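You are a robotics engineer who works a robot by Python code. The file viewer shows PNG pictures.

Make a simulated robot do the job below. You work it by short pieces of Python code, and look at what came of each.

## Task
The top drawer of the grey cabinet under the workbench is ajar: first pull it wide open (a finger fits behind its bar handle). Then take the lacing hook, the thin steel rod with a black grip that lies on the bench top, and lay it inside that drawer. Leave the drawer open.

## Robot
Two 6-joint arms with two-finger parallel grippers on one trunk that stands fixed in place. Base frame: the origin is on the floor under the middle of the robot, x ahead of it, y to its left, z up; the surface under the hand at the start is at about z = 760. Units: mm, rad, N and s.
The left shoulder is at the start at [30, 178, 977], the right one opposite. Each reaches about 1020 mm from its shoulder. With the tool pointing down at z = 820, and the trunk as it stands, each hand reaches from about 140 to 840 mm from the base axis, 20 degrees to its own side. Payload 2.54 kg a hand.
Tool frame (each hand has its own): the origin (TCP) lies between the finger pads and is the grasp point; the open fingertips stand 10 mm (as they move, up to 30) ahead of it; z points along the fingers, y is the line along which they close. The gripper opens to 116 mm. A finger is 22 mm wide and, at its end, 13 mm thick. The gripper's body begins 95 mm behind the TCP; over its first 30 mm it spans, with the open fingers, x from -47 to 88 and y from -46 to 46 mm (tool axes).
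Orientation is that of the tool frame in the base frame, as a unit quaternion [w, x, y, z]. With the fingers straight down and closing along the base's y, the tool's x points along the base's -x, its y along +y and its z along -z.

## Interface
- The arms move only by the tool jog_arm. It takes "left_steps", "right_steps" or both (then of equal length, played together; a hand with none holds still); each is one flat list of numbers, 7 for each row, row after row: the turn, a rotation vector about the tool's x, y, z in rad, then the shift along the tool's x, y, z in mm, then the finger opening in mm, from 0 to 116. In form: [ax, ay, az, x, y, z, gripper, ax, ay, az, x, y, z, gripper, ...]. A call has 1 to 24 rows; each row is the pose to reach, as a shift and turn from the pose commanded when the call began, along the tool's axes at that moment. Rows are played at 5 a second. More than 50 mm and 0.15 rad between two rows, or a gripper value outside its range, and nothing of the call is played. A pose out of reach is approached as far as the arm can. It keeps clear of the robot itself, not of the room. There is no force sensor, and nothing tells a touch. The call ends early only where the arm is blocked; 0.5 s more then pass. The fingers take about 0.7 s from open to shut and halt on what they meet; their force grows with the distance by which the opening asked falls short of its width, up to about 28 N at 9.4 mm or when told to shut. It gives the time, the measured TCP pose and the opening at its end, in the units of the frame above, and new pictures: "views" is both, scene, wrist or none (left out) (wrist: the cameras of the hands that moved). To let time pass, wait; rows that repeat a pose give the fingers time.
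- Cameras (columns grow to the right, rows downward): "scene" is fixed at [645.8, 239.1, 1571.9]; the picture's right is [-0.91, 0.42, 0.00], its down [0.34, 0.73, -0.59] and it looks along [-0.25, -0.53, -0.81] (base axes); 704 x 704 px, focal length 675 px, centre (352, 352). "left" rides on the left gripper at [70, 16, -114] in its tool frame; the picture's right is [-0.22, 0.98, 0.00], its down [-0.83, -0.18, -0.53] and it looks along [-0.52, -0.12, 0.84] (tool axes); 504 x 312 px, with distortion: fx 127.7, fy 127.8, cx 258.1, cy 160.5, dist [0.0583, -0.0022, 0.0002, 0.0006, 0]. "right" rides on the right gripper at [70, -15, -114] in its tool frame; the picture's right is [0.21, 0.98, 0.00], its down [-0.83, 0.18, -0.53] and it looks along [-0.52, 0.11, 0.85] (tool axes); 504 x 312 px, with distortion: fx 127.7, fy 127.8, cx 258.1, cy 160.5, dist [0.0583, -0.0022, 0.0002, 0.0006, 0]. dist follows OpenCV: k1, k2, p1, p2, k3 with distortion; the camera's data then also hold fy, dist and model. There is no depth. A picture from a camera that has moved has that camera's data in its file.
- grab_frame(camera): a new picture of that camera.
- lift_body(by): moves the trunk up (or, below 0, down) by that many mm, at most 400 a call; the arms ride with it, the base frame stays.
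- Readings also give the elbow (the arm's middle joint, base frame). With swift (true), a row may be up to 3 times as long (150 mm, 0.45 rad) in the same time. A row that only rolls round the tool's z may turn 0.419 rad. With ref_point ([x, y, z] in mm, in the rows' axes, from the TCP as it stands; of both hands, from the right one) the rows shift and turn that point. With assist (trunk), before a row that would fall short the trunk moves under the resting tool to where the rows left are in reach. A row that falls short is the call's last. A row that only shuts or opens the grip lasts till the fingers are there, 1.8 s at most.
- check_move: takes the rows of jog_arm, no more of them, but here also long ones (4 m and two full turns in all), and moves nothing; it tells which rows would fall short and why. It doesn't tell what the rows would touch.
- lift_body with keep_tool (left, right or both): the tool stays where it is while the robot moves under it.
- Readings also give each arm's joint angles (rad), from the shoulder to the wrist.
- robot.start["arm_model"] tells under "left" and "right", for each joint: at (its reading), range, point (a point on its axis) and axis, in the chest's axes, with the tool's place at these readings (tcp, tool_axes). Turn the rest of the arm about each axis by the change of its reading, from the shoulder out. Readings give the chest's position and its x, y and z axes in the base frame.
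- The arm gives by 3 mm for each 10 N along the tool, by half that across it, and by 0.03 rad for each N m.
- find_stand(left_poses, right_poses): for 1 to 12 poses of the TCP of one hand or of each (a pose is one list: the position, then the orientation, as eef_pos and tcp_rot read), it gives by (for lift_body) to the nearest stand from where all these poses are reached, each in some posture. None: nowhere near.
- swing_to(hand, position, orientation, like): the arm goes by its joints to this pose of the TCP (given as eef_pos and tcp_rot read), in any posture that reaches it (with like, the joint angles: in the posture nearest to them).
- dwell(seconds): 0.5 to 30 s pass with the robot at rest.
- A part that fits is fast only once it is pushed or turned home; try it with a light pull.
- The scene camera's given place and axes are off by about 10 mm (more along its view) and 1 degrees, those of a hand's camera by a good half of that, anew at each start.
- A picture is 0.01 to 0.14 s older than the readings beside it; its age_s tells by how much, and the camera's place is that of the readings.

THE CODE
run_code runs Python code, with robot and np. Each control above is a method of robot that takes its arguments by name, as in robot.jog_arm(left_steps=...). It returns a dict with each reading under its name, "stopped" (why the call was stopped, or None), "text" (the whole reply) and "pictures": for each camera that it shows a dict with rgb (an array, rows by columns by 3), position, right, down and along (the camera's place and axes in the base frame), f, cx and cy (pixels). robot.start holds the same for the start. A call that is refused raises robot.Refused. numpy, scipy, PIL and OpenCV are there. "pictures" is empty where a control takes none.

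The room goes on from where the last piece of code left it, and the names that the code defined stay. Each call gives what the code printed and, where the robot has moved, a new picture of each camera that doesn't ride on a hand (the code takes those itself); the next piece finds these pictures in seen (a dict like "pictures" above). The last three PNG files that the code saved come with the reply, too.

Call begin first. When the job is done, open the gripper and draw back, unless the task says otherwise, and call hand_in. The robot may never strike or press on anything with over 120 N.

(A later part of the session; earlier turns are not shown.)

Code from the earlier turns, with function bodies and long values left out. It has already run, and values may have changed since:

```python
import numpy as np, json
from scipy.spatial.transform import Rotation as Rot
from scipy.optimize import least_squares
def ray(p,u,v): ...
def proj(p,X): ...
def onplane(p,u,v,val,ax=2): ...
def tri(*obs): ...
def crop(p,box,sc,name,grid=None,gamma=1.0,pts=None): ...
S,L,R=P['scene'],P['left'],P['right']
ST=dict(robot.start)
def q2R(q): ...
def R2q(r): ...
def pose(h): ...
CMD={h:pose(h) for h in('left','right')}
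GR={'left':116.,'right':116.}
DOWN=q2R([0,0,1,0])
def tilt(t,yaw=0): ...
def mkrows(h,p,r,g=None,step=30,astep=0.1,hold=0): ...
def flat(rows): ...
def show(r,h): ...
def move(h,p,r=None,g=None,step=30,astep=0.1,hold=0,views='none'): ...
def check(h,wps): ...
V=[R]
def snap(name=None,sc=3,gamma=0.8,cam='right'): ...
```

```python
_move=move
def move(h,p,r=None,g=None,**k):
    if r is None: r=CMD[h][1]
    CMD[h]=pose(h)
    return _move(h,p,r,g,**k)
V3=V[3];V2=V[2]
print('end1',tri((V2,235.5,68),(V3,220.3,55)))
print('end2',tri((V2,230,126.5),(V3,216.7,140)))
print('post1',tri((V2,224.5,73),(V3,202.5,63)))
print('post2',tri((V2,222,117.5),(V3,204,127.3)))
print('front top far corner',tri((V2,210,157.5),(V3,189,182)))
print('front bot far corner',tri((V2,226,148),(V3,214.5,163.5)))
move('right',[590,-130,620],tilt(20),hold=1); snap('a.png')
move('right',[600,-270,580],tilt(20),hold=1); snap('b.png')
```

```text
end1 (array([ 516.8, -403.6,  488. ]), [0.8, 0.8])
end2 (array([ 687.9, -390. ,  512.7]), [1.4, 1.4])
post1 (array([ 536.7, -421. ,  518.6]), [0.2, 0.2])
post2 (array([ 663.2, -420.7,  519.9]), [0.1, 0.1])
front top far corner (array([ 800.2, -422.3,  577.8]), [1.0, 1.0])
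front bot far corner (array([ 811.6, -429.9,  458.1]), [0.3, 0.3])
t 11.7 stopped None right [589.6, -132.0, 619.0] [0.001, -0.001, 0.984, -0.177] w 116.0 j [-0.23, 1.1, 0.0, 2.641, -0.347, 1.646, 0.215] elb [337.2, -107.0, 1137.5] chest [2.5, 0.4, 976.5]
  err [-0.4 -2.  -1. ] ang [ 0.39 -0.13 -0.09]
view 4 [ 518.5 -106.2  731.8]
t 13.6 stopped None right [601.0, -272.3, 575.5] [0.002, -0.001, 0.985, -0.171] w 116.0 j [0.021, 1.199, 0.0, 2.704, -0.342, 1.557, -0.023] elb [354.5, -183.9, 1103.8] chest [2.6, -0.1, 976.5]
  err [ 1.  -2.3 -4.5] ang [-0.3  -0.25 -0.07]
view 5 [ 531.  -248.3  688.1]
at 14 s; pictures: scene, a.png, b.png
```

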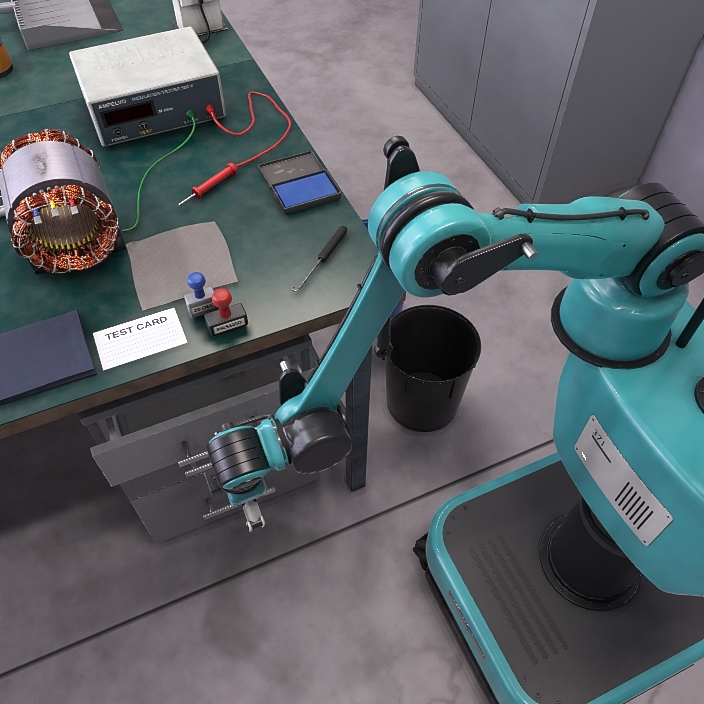

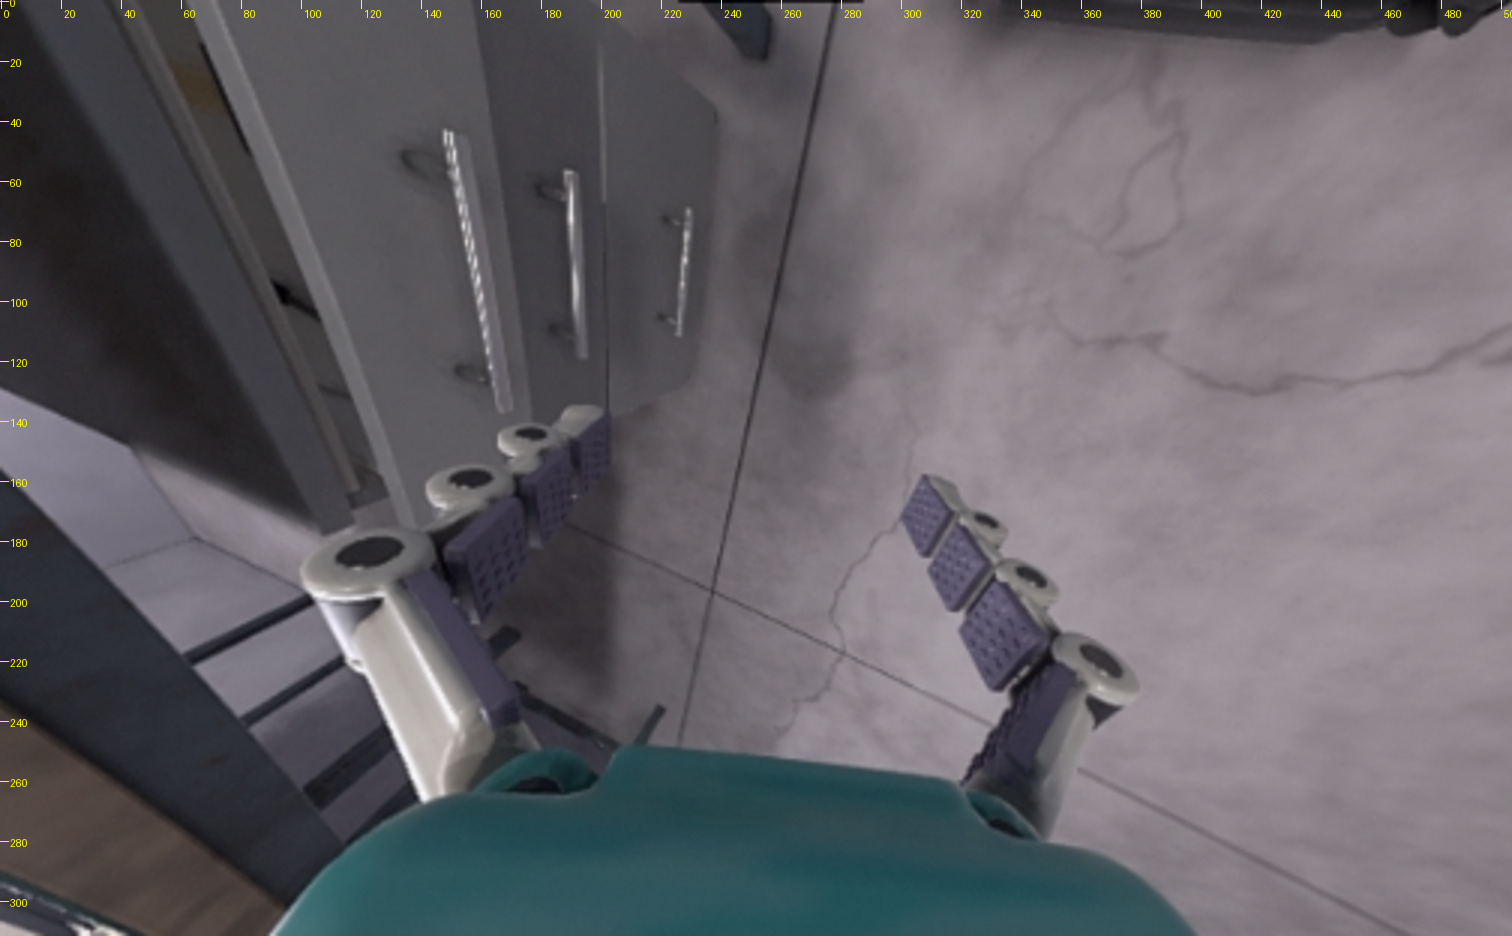

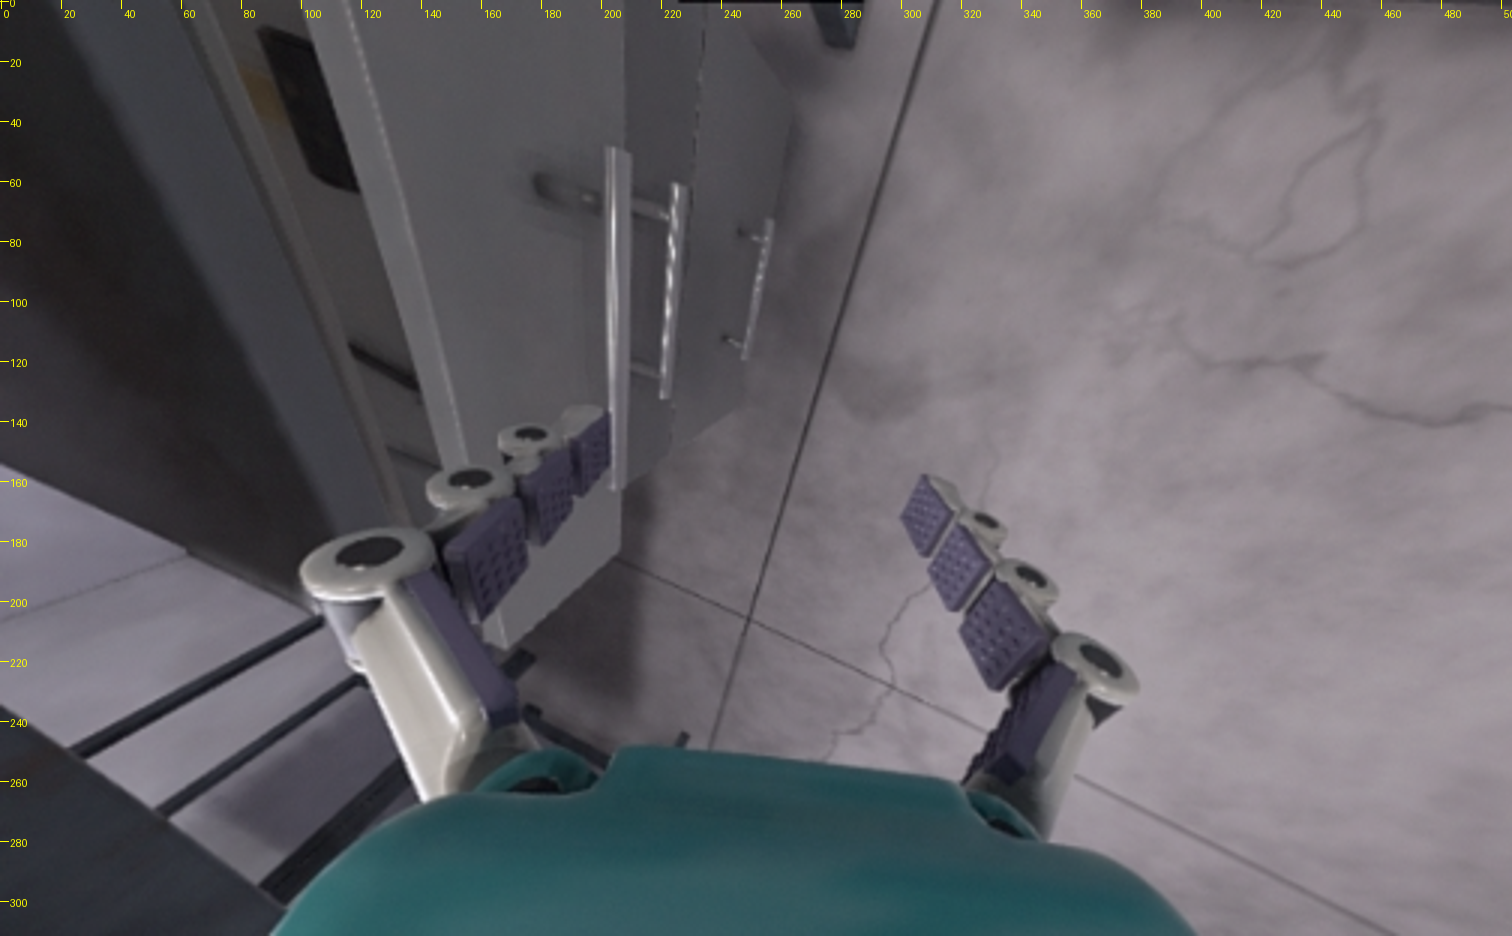

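```python
OBS={
'e1':{2:(235.8,68),3:(220.5,55.3),4:(150.5,43),5:(205.3,49.5),'S':(269,430)},
'e2':{2:(230,126.5),3:(217,140),4:(167.7,136.5),5:(205,162.5),'S':(178,463.5)},
'p1':{2:(224.5,73),3:(202.5,63),4:(135.5,52),5:(179.5,61),'S':(252,417)},
'p2':{2:(222,117.5),3:(204,127.3),4:(152,123),'S':(183.5,442)},
'h2a':{3:(231.3,63),4:(189.5,56.5),5:(225.7,61),'S':(265.5,443.5)},
'h2b':{2:(235,115),3:(226.5,121.5),4:(193.7,119),5:(221,132),'S':(185,474)},
'h3a':{2:(257.5,75.7),3:(256,72.5),4:(229,69),5:(256,73),'S':(274,489)},
'h3b':{3:(249,113.5),4:(225.7,111.5),5:(247.5,119),'S':(203,517)},
'cross':{1:(229,175.5),2:(252,186),3:(250,197),4:(237,196.7),5:(249.3,206)},
'leg':{1:(232,47),2:(277,36),3:(280,23.5),4:(255,19),5:(284,15),'S':(351,491)},
'card1':{0:(248.5,165),1:(178.5,126.5),2:(130,101),'S':(186.5,342)},
'card2':{1:(147,120.5),2:(91,86.5),'S':(173.7,307)},
'cl1':{0:(169.5,116.5),1:(22.5,32.5),'S':(214.5,221.5)},
'cl2':{0:(226.5,132),1:(126.5,68),'S':(237.5,281.5)},
'cl3':{0:(222,171.5),1:(144,135),2:(97.5,113),'S':(141.5,310)},
'tip':{0:(250,110),1:(146.5,28.5),'S':(294,290)},
'gfront':{0:(236,76),'S':(321.5,259)},
'gend':{0:(214.5,27),'S':(344,227)},
'bcorner':{0:(296,28),'S':(405,289)},
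'ftop':{2:(210,157.5),3:(189,182),5:(168.5,216),'S':(92,455)},
'fbot':{2:(226,148),3:(214.5,163.5),5:(206.3,183),'S':(110.5,485.5)},
}
def adj(p,x):
    B=np.stack([p['right'],p['down'],p['along']],1)
    U,_,Vt=np.linalg.svd(B);B=U@Vt
    B2=B@Rot.from_rotvec(x[:3]).as_matrix()
    q=dict(p);q['right'],q['down'],q['along']=B2.T;q['position']=p['position']+B@x[3:6];return q
def cam(k,x=None):
    x=CAL if x is None else x
    return adj(S,x[6:12]) if k=='S' else adj(V[k],x[:6])
def bundle():
    global CAL,PT
    names=list(OBS)
    X0=[tri(*[(cam(k,np.zeros(12)),*uv) for k,uv in OBS[n].items()])[0] for n in names]
    def res(x):
        out=list(x[:3]/0.01)+list(x[3:6]/4)+list(x[6:9]/0.017)+list(x[9:12]/10)
        C={k:cam(k,x) for k in ['S']+list(range(len(V)))}
        for i,n in enumerate(names):
            X=x[12+3*i:15+3*i]
            for k,uv in OBS[n].items(): out+=list((proj(C[k],X)[0]-uv)/(0.8 if k=='S' else 0.5))
            if n in('cross','leg'): out.append(X[2]/2)
        return np.array(out)
    s=least_squares(res,np.r_[np.zeros(12),np.ravel(X0)],loss='soft_l1',x_scale='jac')
    CAL=s.x[:12];PT={n:s.x[12+3*i:15+3*i] for i,n in enumerate(names)}
    print(np.degrees(CAL[:3]).round(2),CAL[3:6].round(1),np.degrees(CAL[6:9]).round(2),CAL[9:12].round(1),'rms',np.sqrt(np.mean(s.fun**2)))
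    for n in names: print(n,PT[n].round(1),[round(float(np.linalg.norm(proj(cam(k),PT[n])[0]-uv)),1) for k,uv in OBS[n].items()])
bundle()
```

```text
[-0.59  0.99 -0.35] [-4.6  1.  -0.9] [ 0.74 -0.54 -1.11] [ 5.7 -6.9  6. ] rms 0.567922247200079
e1 [ 523.3 -384.6  515.9] [0.6, 0.3, 0.6, 0.7, 0.2]
e2 [ 690.5 -382.9  518.1] [0.4, 0.1, 0.2, 0.2, 0.3]
p1 [ 542.8 -421.9  516.8] [0.6, 0.6, 0.3, 0.4, 0.1]
p2 [ 669.4 -419.1  520. ] [0.6, 0.2, 0.2, 0.5]
h2a [ 524.7 -444.1  368. ] [0.2, 0.1, 0.2, 0.1]
h2b [ 691.7 -443.1  368.4] [0.2, 0.3, 0.5, 0.1, 0.3]
h3a [ 526.3 -444.2  160.2] [0.6, 0.3, 0.2, 0.4, 0.4]
h3b [ 692.1 -443.3  160.5] [0.2, 0.3, 0.3, 0.2]
cross [ 1.4135e+03 -3.4770e+02  2.0000e-01] [0.2, 0.6, 0.3, 0.3, 0.3]
leg [ 3.386e+02 -4.354e+02 -1.000e-01] [0.2, 0.3, 0.5, 0.2, 0.3, 0.7]
card1 [ 611.5 -434.2  761.4] [0.1, 0.4, 0.4, 0.9]
card2 [ 612.2 -508.4  762.4] [0.8, 0.6, 0.5]
cl1 [ 498.1 -673.8  761.6] [0.4, 0.1, 0.8]
cl2 [ 505.  -520.1  764.2] [0.3, 0.0, 0.6]
cl3 [ 659.5 -524.7  761.4] [0.7, 0.5, 0.5, 0.5]
tip [ 429.8 -464.4  765.5] [0.3, 0.5, 1.3]
gfront [ 363.2 -510.2  766.7] [0.3, 0.9]
gend [ 298.5 -559.8  771.6] [0.2, 0.6]
bcorner [ 259.2 -402.9  756.2] [0.1, 0.5]
ftop [ 812.6 -422.7  573.6] [0.7, 0.2, 0.2, 0.4]
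fbot [ 815.1 -422.5  460. ] [0.4, 0.4, 0.4, 0.3]
at 14 s; pictures: none, as the robot has not moved
```

```python
r=robot.lift_body(by=-22); ST.update({k:v for k,v in r.items() if k!='pictures'}); show(r,'right')
H=np.array([607,-383.5,517.])
T20=tilt(20); zt=T20.apply([0,0,1]); yt=T20.apply([0,1,0])
move('right',H-80*zt+[0,10,0],T20,g=28,step=20,hold=2)
move('right',H-60*zt+[0,2,0],T20,step=20,hold=1)
p=snap(); c=cam(len(V)-1)
pp,rr=pose('right')
pts=proj(c,[PT['e1'],PT['e2'],PT['p1'],PT['p2'],H,pp,pp+rr.apply([0,0,20])])
print(pts.round(1))
crop(p,(130,20,380,290),4,'a.png',20,0.7,pts)
```

```text
t 14.6 stopped None right [601.5, -272.4, 554.3] [0.002, -0.001, 0.985, -0.171] w 116.0 j [0.021, 1.197, 0.0, 2.702, -0.342, 1.557, -0.023] elb [358.4, -183.6, 1081.9] chest [3.3, 0.6, 952.8]
t 16.1 stopped None right [606.1, -344.8, 591.7] [-0.003, 0.0, 0.985, -0.174] w 27.7 j [0.147, 1.122, 0.0, 2.618, -0.346, 1.525, -0.136] elb [343.2, -226.0, 1107.7] chest [3.4, 0.4, 952.7]
  err [-0.9  1.3 -0.5] ang [ 0.04  0.34 -0.06]
t 17.0 stopped None right [606.4, -363.6, 573.5] [0.001, 0.001, 0.985, -0.172] w 27.7 j [0.176, 1.168, 0.0, 2.641, -0.34, 1.506, -0.161] elb [349.2, -236.2, 1093.0] chest [3.4, 0.3, 952.7]
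  err [-0.6 -2.6  0.1] ang [-0.19 -0.09  0.13]
view 6 [ 535.3 -337.4  686.8]
[[275.2  65.1]
 [248.3 179.2]
 [241.6  77.5]
 [231.3 163. ]
 [258.6 136.4]
 [259.  157.5]
 [258.8 148.8]]
at 17 s; pictures: scene, a.png
```

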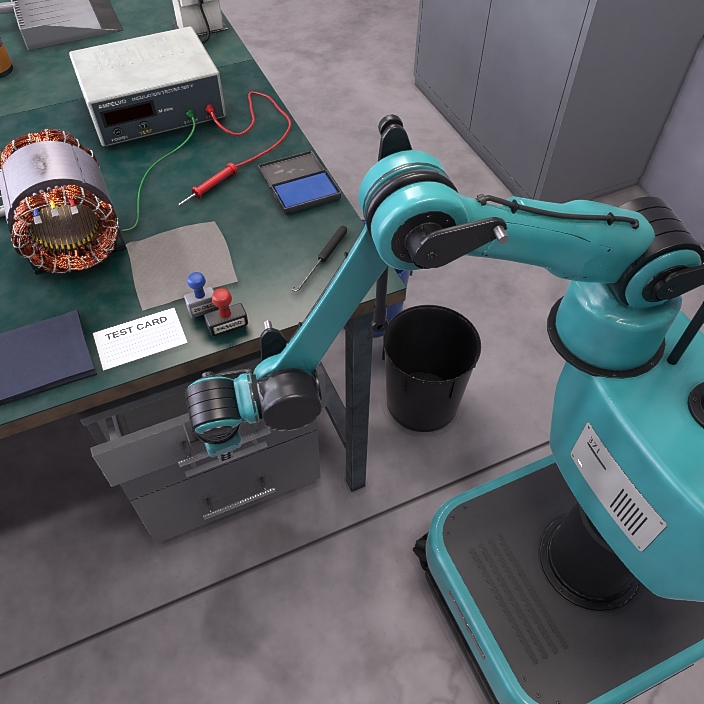

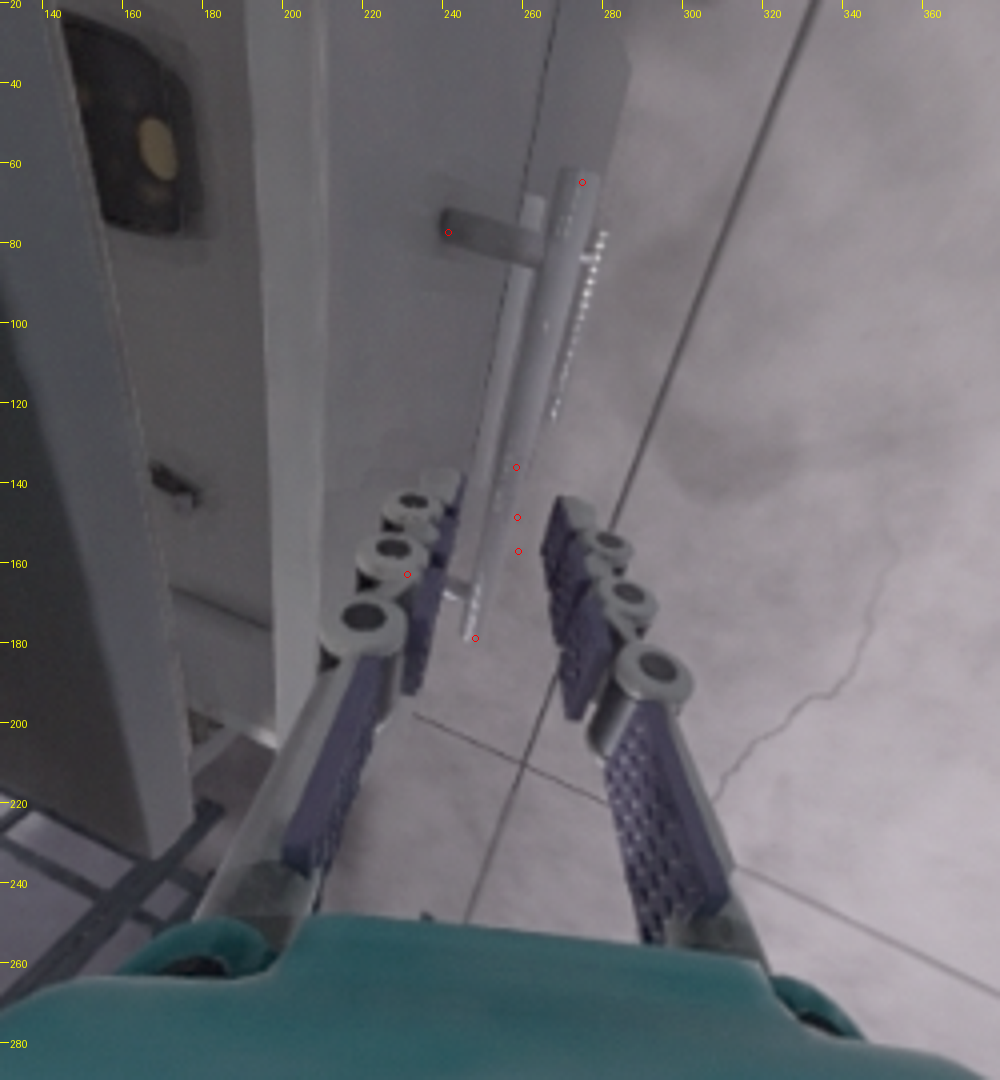

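```python
POSE={6:pose('right')}
OBS['e1'][6]=(274,63); OBS['e2'][6]=(246.8,179); OBS['p1'][6]=(241,75.5)
# knuckle pairs (view-6 pixels for narrow; wide ones are the same in tool frame)
KN=[((232.8,144.5),(282,154.5)),((227.7,156.3),(287,168)),((220.3,173.5),(293.5,186)),
    ((176.7,144),(327.5,173.3)),((157,159),(343,191.5)),((123,183.3),(366.5,219))]
def bundle():
    global CAL,PT,KP
    names=list(OBS); n3=3*len(names)
    X0=[tri(*[(cam(k,np.zeros(12)),*uv) for k,uv in OBS[n].items()])[0] for n in names]
    pp,rr=POSE[6]
    def res(x):
        out=list(x[:3]/0.01)+list(x[3:6]/4)+list(x[6:9]/0.017)+list(x[9:12]/10)
        C={k:cam(k,x) for k in ['S']+list(range(len(V)))}
        for i,n in enumerate(names):
            X=x[12+3*i:15+3*i]
            for k,uv in OBS[n].items(): out+=list((proj(C[k],X)[0]-uv)/(0.8 if k=='S' else 0.5))
            if n in('cross','leg'): out.append(X[2]/2)
        for i,(a,b) in enumerate(KN):
            kx,ky,kz=x[12+n3+3*i:15+n3+3*i]
            out+=list((proj(C[6],pp+rr.apply([[kx,-ky,kz],[kx,ky,kz]]))-np.array([a,b])).ravel()/0.4)
            out.append((kx-12)/2)
        return np.array(out)
    s=least_squares(res,np.r_[np.zeros(12),np.ravel(X0),[12,25,0]*3,[12,70,-20]*3],loss='soft_l1',x_scale='jac')
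    CAL=s.x[:12];PT={n:s.x[12+3*i:15+3*i] for i,n in enumerate(names)};KP=s.x[12+n3:].reshape(-1,3)
    print(np.degrees(CAL[:3]).round(2),CAL[3:6].round(1),np.degrees(CAL[6:9]).round(2),CAL[9:12].round(1),'rms',np.sqrt(np.mean(s.fun**2)))
    for n in names: print(n,PT[n].round(1),[round(float(np.linalg.norm(proj(cam(k),PT[n])[0]-uv)),1) for k,uv in OBS[n].items()])
    print(KP.round(1))
bundle()
```

```text
[-0.38  0.89 -0.37] [-0.7  0.5 -1. ] [ 0.87 -0.48 -1.13] [ 8.  -2.8  3.3] rms 0.6253084183790176
e1 [ 520.4 -383.5  512.8] [0.5, 0.2, 0.6, 1.7, 0.3, 0.8]
e2 [ 688.8 -381.2  515.9] [0.4, 0.3, 0.2, 0.5, 0.6, 0.9]
p1 [ 539.9 -420.3  514.5] [0.6, 0.3, 0.1, 1.2, 0.1, 0.9]
p2 [ 666.9 -416.6  518.6] [0.5, 0.2, 0.2, 0.5]
h2a [ 521.9 -441.1  367.8] [0.3, 0.0, 0.3, 0.2]
h2b [ 688.9 -440.8  367.1] [0.4, 0.3, 0.5, 0.2, 0.2]
h3a [ 522.9 -442.2  159.3] [0.7, 0.3, 0.2, 0.5, 0.5]
h3b [ 688.9 -441.7  158.6] [0.2, 0.3, 0.3, 0.3]
cross [ 1.4056e+03 -3.4680e+02  2.0000e-01] [0.2, 0.6, 0.3, 0.3, 0.3]
leg [ 3.346e+02 -4.335e+02 -3.000e-01] [0.6, 0.4, 0.5, 0.2, 0.5, 0.6]
card1 [ 609.4 -431.8  760. ] [0.2, 0.3, 0.4, 0.9]
card2 [ 610.1 -506.6  761. ] [0.8, 0.6, 0.5]
cl1 [ 495.3 -670.7  762.4] [0.3, 0.0, 0.6]
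cl2 [ 502.4 -517.4  764. ] [0.2, 0.1, 0.5]
cl3 [ 657.5 -522.7  760. ] [0.9, 0.6, 0.5, 0.5]
tip [ 427.2 -461.6  765.5] [0.3, 0.5, 1.1]
gfront [ 360.6 -507.3  766.9] [0.3, 0.8]
gend [ 296.  -556.8  772.2] [0.2, 0.6]
bcorner [ 256.6 -400.   756.2] [0.1, 0.4]
ftop [ 810.7 -420.3  571.7] [0.8, 0.3, 0.3, 0.4]
fbot [ 812.9 -420.4  458. ] [0.2, 0.3, 0.5, 0.3]
[[ 11.9  25.5  -1.9]
 [ 11.9  26.1 -25.1]
 [ 11.1  26.9 -46.8]
 [ 11.3  67.6 -20. ]
 [ 12.6  67.  -44.6]
 [ 13.   67.6 -67.4]]
at 17 s; pictures: none, as the robot has not moved
```

```python
H=np.array([604.5,-382.3,514.7])
def look(name='a.png',box=(130,20,380,290),sc=4,extra=None,gamma=0.7):
    p=snap(); POSE[len(V)-1]=pose('right'); c=cam(len(V)-1)
    crop(p,box,sc,name,20,gamma,None if extra is None else proj(c,extra))
    return c
move('right',H-28*zt+[0,1,0],T20,step=12,hold=1)
look('a.png',(190,60,330,230),6,[PT['e1'],PT['e2'],H])
pp,rr=pose('right'); print('bar in tool',rr.inv().apply(H-pp).round(1))
```

```text
t 18.0 stopped None right [606.0, -370.1, 541.7] [-0.001, 0.002, 0.984, -0.177] w 27.7 j [0.185, 1.253, 0.0, 2.67, -0.349, 1.506, -0.171] elb [360.5, -236.4, 1065.3] chest [3.5, 0.3, 952.7]
  err [1.5 1.6 0.7] ang [0.39 0.15 0.21]
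view 7 [ 535.8 -345.3  654.6]
bar in tool [ 1.4 -2.  29.6]
at 18 s; pictures: scene, a.png
```

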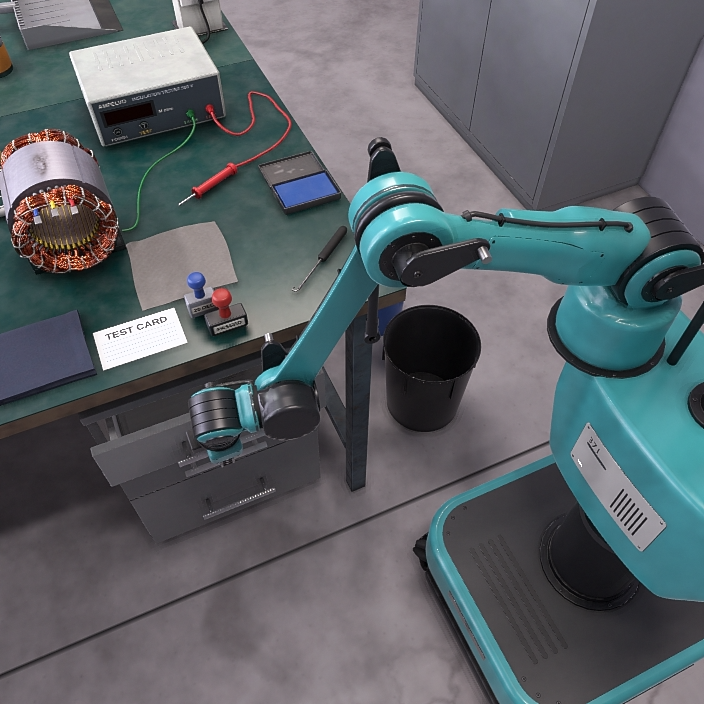

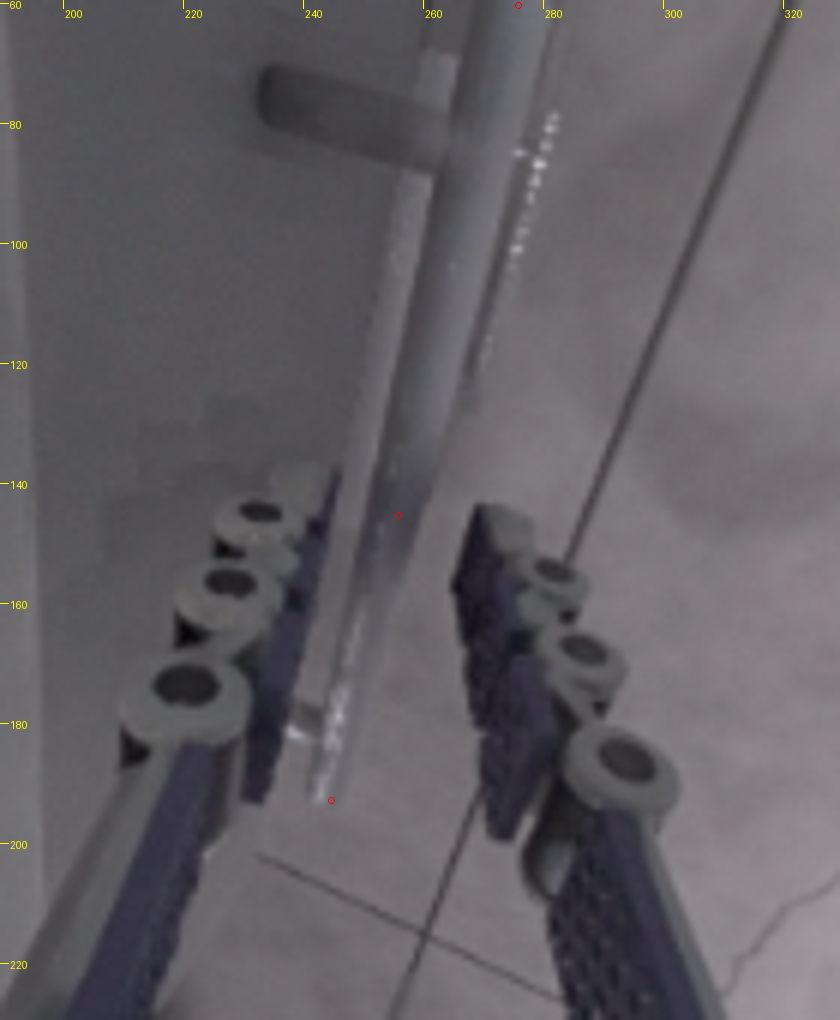

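```python
move('right',H-1*zt+[0,-0.5,0],T20,step=10,hold=1)
look('a.png',(190,60,330,230),6,[PT['e1'],PT['e2'],H])
pp,rr=pose('right'); print('bar in tool',rr.inv().apply(H-pp).round(1))
```

```text
t 19.0 stopped None right [604.6, -383.0, 515.2] [0.0, -0.001, 0.985, -0.174] w 27.7 j [0.208, 1.321, 0.0, 2.693, -0.342, 1.496, -0.201] elb [365.9, -249.7, 1039.6] chest [3.4, 0.3, 952.7]
  err [ 0.1 -0.5 -0.4] ang [ 0.04 -0.02 -0.11]
view 8 [ 534.  -357.7  627.3]
bar in tool [0.1 0.8 0.2]
at 19 s; pictures: scene, a.png
```

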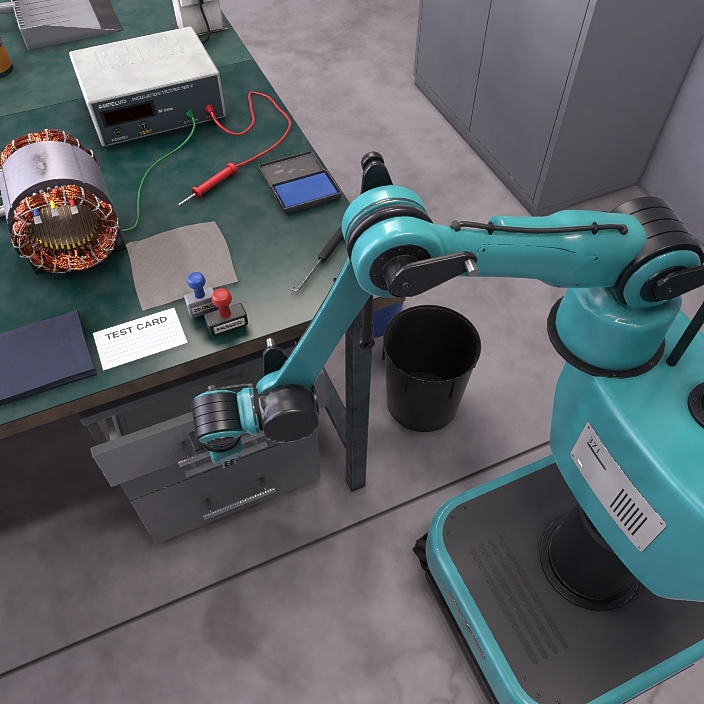

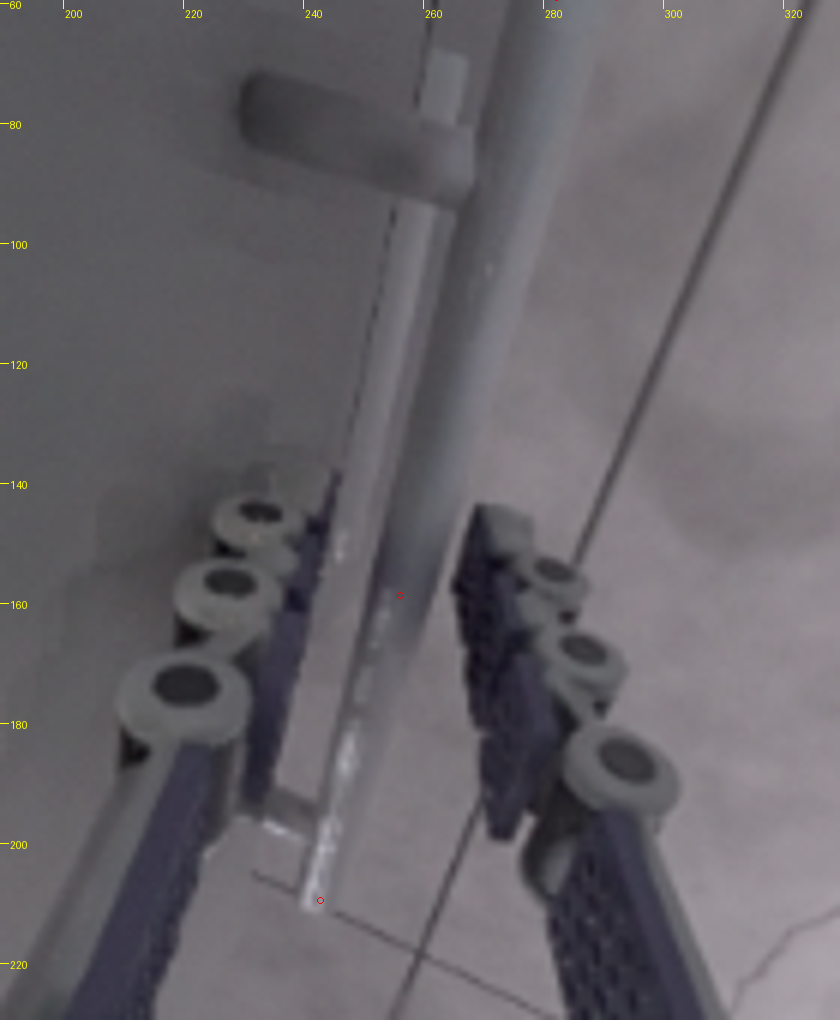

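```python
CMD['right']=(pose('right')[0],T20)
p0=CMD['right'][0].copy()
_move('right',p0,T20,g=0,hold=2)
for d in (10,20,30):
    _move('right',p0+[0,d,0],T20,step=5,hold=1)
look('a.png',(130,20,380,290),4)
```

```text
t 20.6 stopped None right [604.9, -383.0, 515.5] [0.002, -0.002, 0.985, -0.171] w 11.3 j [0.211, 1.319, 0.0, 2.691, -0.333, 1.494, -0.202] elb [363.2, -249.8, 1041.2] chest [3.4, 0.3, 952.7]
  err [0.3 0.  0.3] ang [-0.3  -0.27 -0.19]
t 21.6 stopped None right [605.0, -375.5, 514.0] [0.002, -0.002, 0.985, -0.171] w 11.3 j [0.197, 1.318, 0.0, 2.697, -0.335, 1.499, -0.187] elb [367.9, -246.6, 1038.7] chest [2.5, -0.4, 954.3]
  err [ 0.4 -2.5 -1.2] ang [-0.3  -0.27 -0.19]
t 22.7 stopped None right [604.1, -364.6, 514.8] [0.002, -0.001, 0.985, -0.171] w 11.3 j [0.18, 1.314, 0.0, 2.704, -0.337, 1.504, -0.169] elb [366.6, -240.8, 1042.9] chest [2.5, -0.4, 954.3]
  err [-0.5 -1.6 -0.4] ang [-0.3  -0.25 -0.07]
t 23.7 stopped None right [604.4, -355.1, 514.5] [0.002, -0.001, 0.985, -0.171] w 11.3 j [0.164, 1.312, 0.0, 2.709, -0.337, 1.51, -0.155] elb [365.6, -233.3, 1044.8] chest [2.6, -0.4, 954.3]
  err [-0.2 -2.1 -0.7] ang [-0.3  -0.25 -0.07]
view 9 [ 533.9 -332.   628.2]
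at 24 s; pictures: scene, a.png
```

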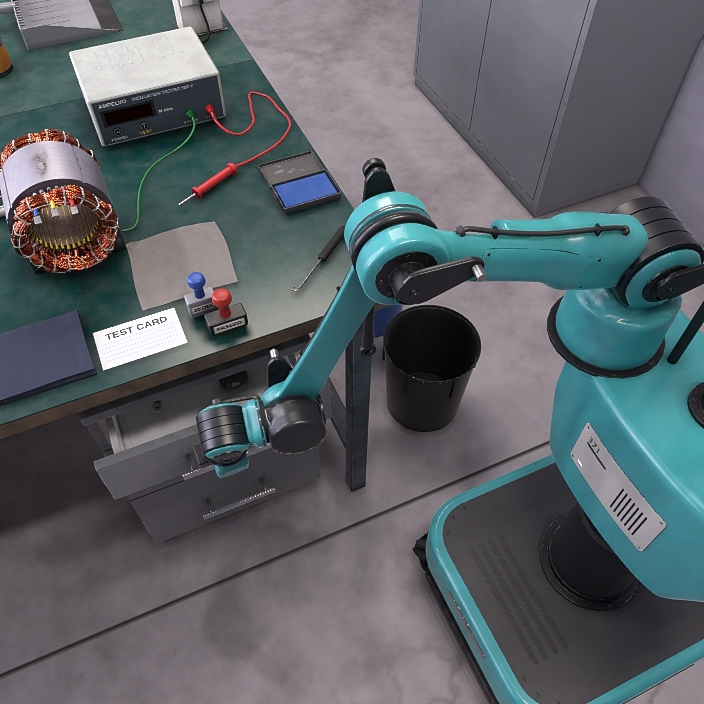

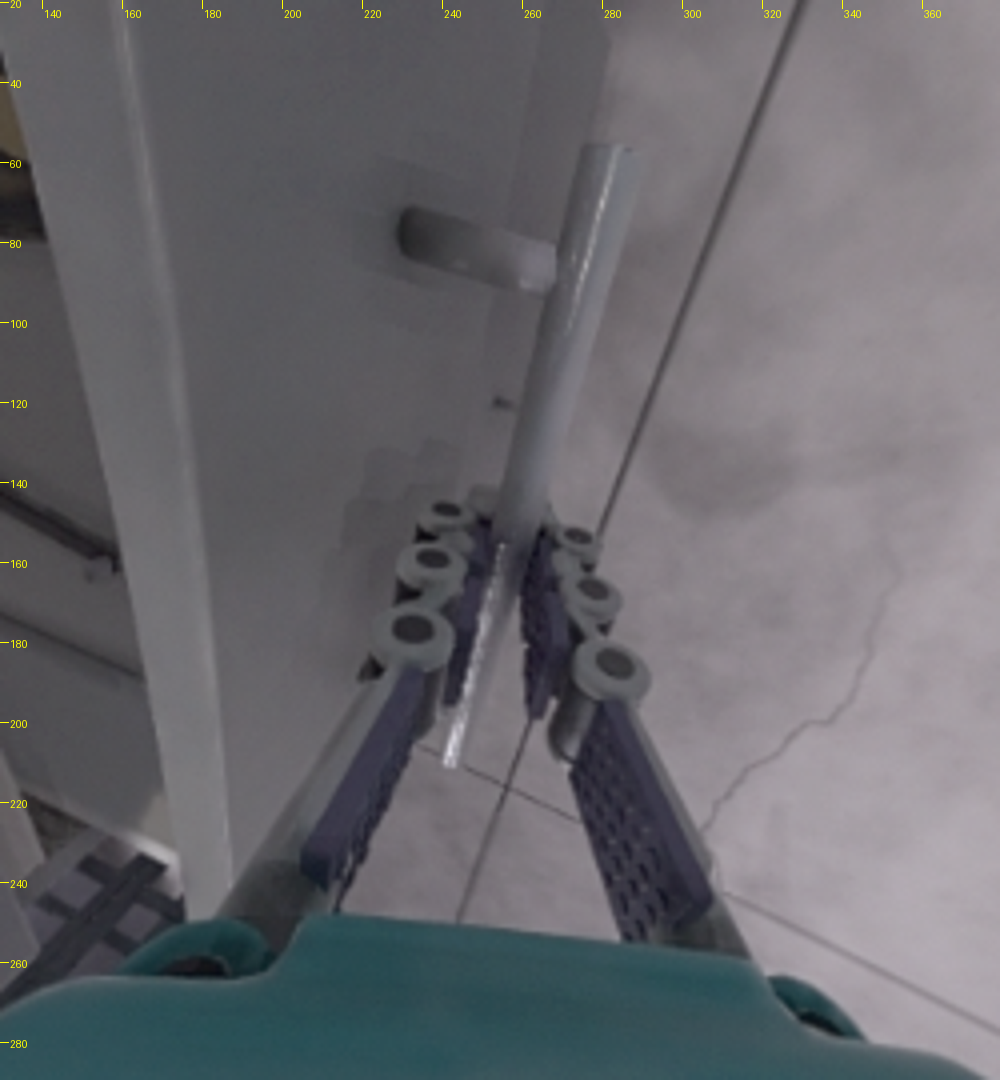

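```python
import io,contextlib
def pull(ds):
    global D
    for d in ds:
        with contextlib.redirect_stdout(io.StringIO()):
            r=_move('right',p0+[0,d,0],T20,step=5,hold=0)
        pm,rm=pose('right'); e=pm-(p0+[0,d,0]); D=d
        print(d,pm,e.round(1),np.degrees((T20.inv()*rm).as_rotvec()).round(1),r['right_width'],r['stopped'],r['right_joint angles'][1])
        if r['stopped'] or e[1]<-6 or abs(r['right_width']-11.3)>2 or abs(e[0])>5 or abs(e[2])>5: print('halt'); break
pull(range(40,181,10))
look('a.png',(0,0,504,312),3)
```

```text
40 [ 603.3 -344.3  513.9] [-1.3 -1.3 -1.3] [-0.3 -0.2 -0.1] 11.3 None 1.311
50 [ 604.7 -335.3  515.2] [ 0.1 -2.3  0. ] [-0.3 -0.2 -0.1] 11.3 None 1.309
60 [ 604.  -325.4  514.4] [-0.6 -2.4 -0.8] [-0.3 -0.2 -0.1] 11.3 None 1.309
70 [ 605.6 -314.8  514.2] [ 1.  -1.8 -1. ] [-0.3 -0.2 -0.1] 11.3 None 1.306
80 [ 604.1 -304.6  514.7] [-0.5 -1.6 -0.5] [-0.3 -0.2 -0.1] 11.3 None 1.306
90 [ 604.2 -294.9  513.1] [-0.4 -1.9 -2.1] [-0.3 -0.2 -0.1] 11.3 None 1.306
100 [ 605.1 -285.2  514.7] [ 0.5 -2.2 -0.5] [-0.3 -0.2 -0.1] 11.3 None 1.304
110 [ 604.3 -275.7  514.6] [-0.3 -2.7 -0.6] [-0.3 -0.2 -0.1] 11.3 None 1.304
120 [ 604.7 -263.8  514.6] [ 0.1 -0.8 -0.6] [-0.3 -0.2 -0.1] 11.3 None 1.302
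130 [ 604.1 -254.4  514.6] [-0.5 -1.4 -0.6] [-0.3 -0.2 -0.1] 11.3 None 1.304
140 [ 606.2 -245.   515.7] [ 1.6 -2.   0.5] [-0.3 -0.2 -0.1] 11.3 None 1.304
150 [ 604.7 -235.4  514.3] [ 0.1 -2.4 -0.9] [-0.3 -0.2 -0.1] 11.3 None 1.302
160 [ 604.5 -225.8  515.1] [-0.1 -2.8 -0.1] [-0.2 -0.2 -0.1] 11.3 None 1.306
170 [ 604.5 -215.6  514.7] [-0.1 -2.6 -0.5] [-0.3 -0.2 -0.1] 11.3 None 1.304
180 [ 604.  -205.4  515.3] [-0.6 -2.4  0.1] [-0.3 -0.2 -0.1] 11.3 None 1.306
view 10 [ 533.8 -179.7  628. ]
at 39 s; pictures: scene, a.png
```

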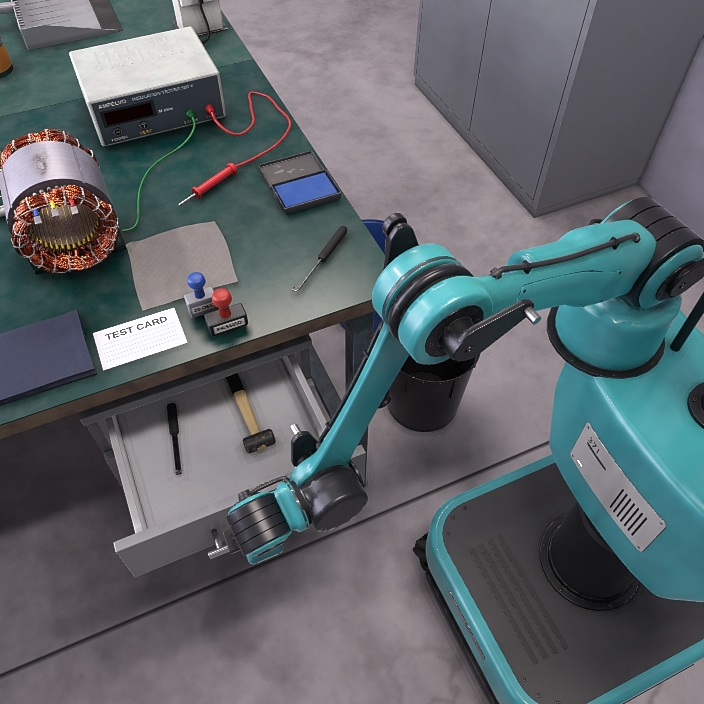

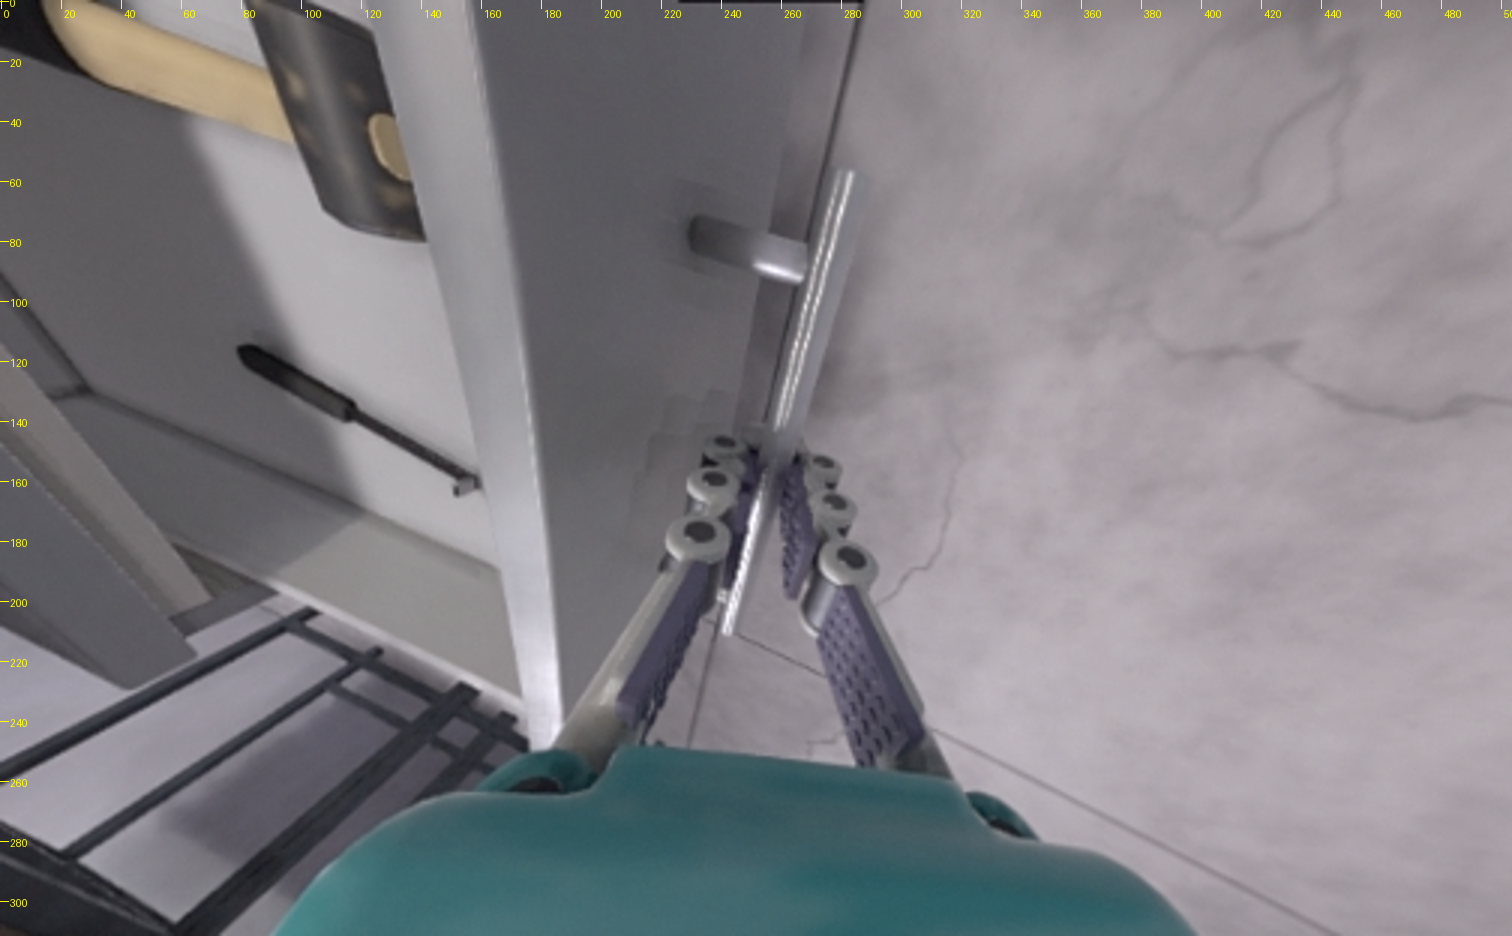

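```python
pull(range(188,301,8))
look('a.png',(0,0,504,312),3)
```

```text
188 [ 602.9 -195.9  514.7] [-1.7 -0.9 -0.5] [-0.3 -0.2 -0.1] 11.3 None 1.307
196 [ 605.1 -188.   515. ] [ 0.5 -1.  -0.2] [-0.2 -0.2 -0.1] 11.3 None 1.309
204 [ 602.9 -181.1  514.9] [-1.7 -2.1 -0.3] [-0.2 -0.2 -0.1] 11.3 None 1.309
212 [ 603.5 -170.5  514.9] [-1.1  0.5 -0.3] [-0.2 -0.2 -0.1] 11.3 None 1.311
220 [ 604.4 -163.7  514.7] [-0.2 -0.7 -0.5] [-0.2 -0.2 -0.1] 11.3 None 1.311
228 [ 604.7 -157.2  514.7] [ 0.1 -2.2 -0.5] [-0.2 -0.2 -0.1] 11.3 None 1.314
236 [ 603.5 -148.9  513.8] [-1.1 -1.9 -1.4] [-0.2 -0.2 -0.1] 11.3 None 1.316
244 [ 604.2 -140.3  513.4] [-0.4 -1.3 -1.8] [-0.2 -0.2 -0.1] 11.3 None 1.318
252 [ 604.8 -132.9  515.6] [ 0.2 -1.9  0.4] [-0.2 -0.2 -0.1] 11.3 None 1.321
260 [ 605.2 -125.8  515.1] [ 0.6 -2.8 -0.1] [-0.2 -0.2 -0.1] 11.3 None 1.321
268 [ 604.5 -115.7  515.5] [-0.1 -0.7  0.3] [-0.2 -0.2 -0.1] 11.3 None 1.325
276 [ 604.5 -108.5  514.5] [-0.1 -1.5 -0.7] [-0.2 -0.2 -0.1] 11.3 None 1.328
284 [603.7 -99.4 514.8] [-0.9 -0.4 -0.4] [-0.2 -0.2 -0.1] 11.3 None 1.33
292 [603.6 -93.4 514.9] [-1.  -2.4 -0.3] [-0.2 -0.2 -0.1] 11.3 None 1.333
300 [603.9 -85.7 514.2] [-0.7 -2.7 -1. ] [-0.2 -0.2 -0.1] 11.3 None 1.337
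view 11 [534.3 -60.2 627.9]
at 51 s; pictures: scene, a.png
```

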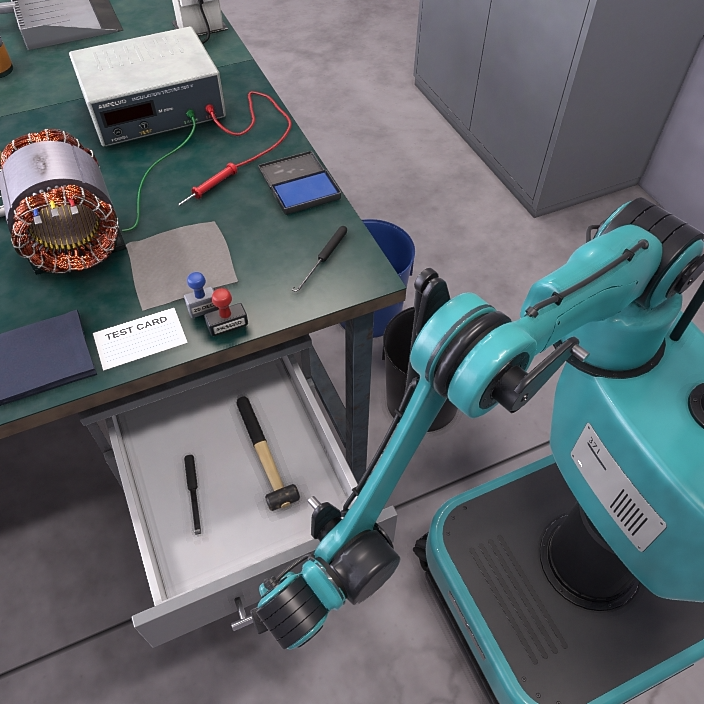

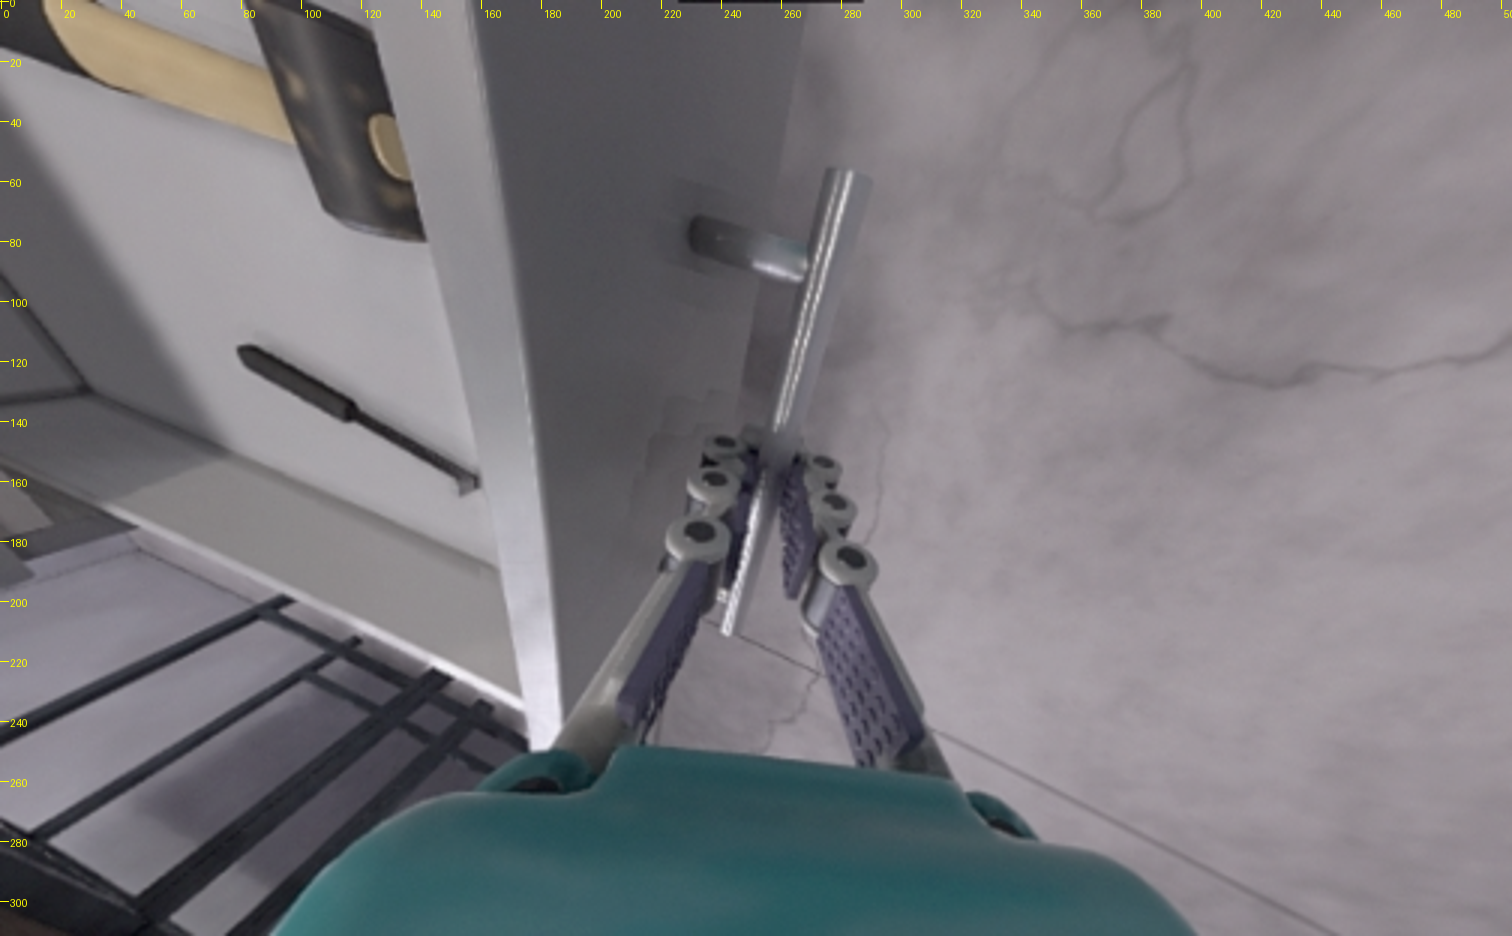

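```python
c=cam(11); Sn=adj(seen['scene'],CAL[6:12])
print('scraper tip',tri((c,157,161),(Sn,198,532)))
print('scraper grip end',tri((c,80,116),(Sn,189.5,455.5)))
for z in (465,475,485): print(z,onplane(c,28,129,z).round(), onplane(c,166,190,z).round())
check('right',[(p0+[0,d,0],T20) for d in (320,340,360,380,400,420,440)])
```

```text
scraper tip (array([ 692.2, -254.9,  497.1]), [1.2, 1.2])
scraper grip end (array([ 665.9, -401. ,  494.6]), [0.0, 0.0])
465 [ 809. -714.  465.] [ 814. -292.  465.]
475 [ 792. -675.  475.] [ 797. -278.  475.]
485 [ 775. -635.  485.] [ 780. -264.  485.]
every row is in reach
at 51 s; pictures: scene
```

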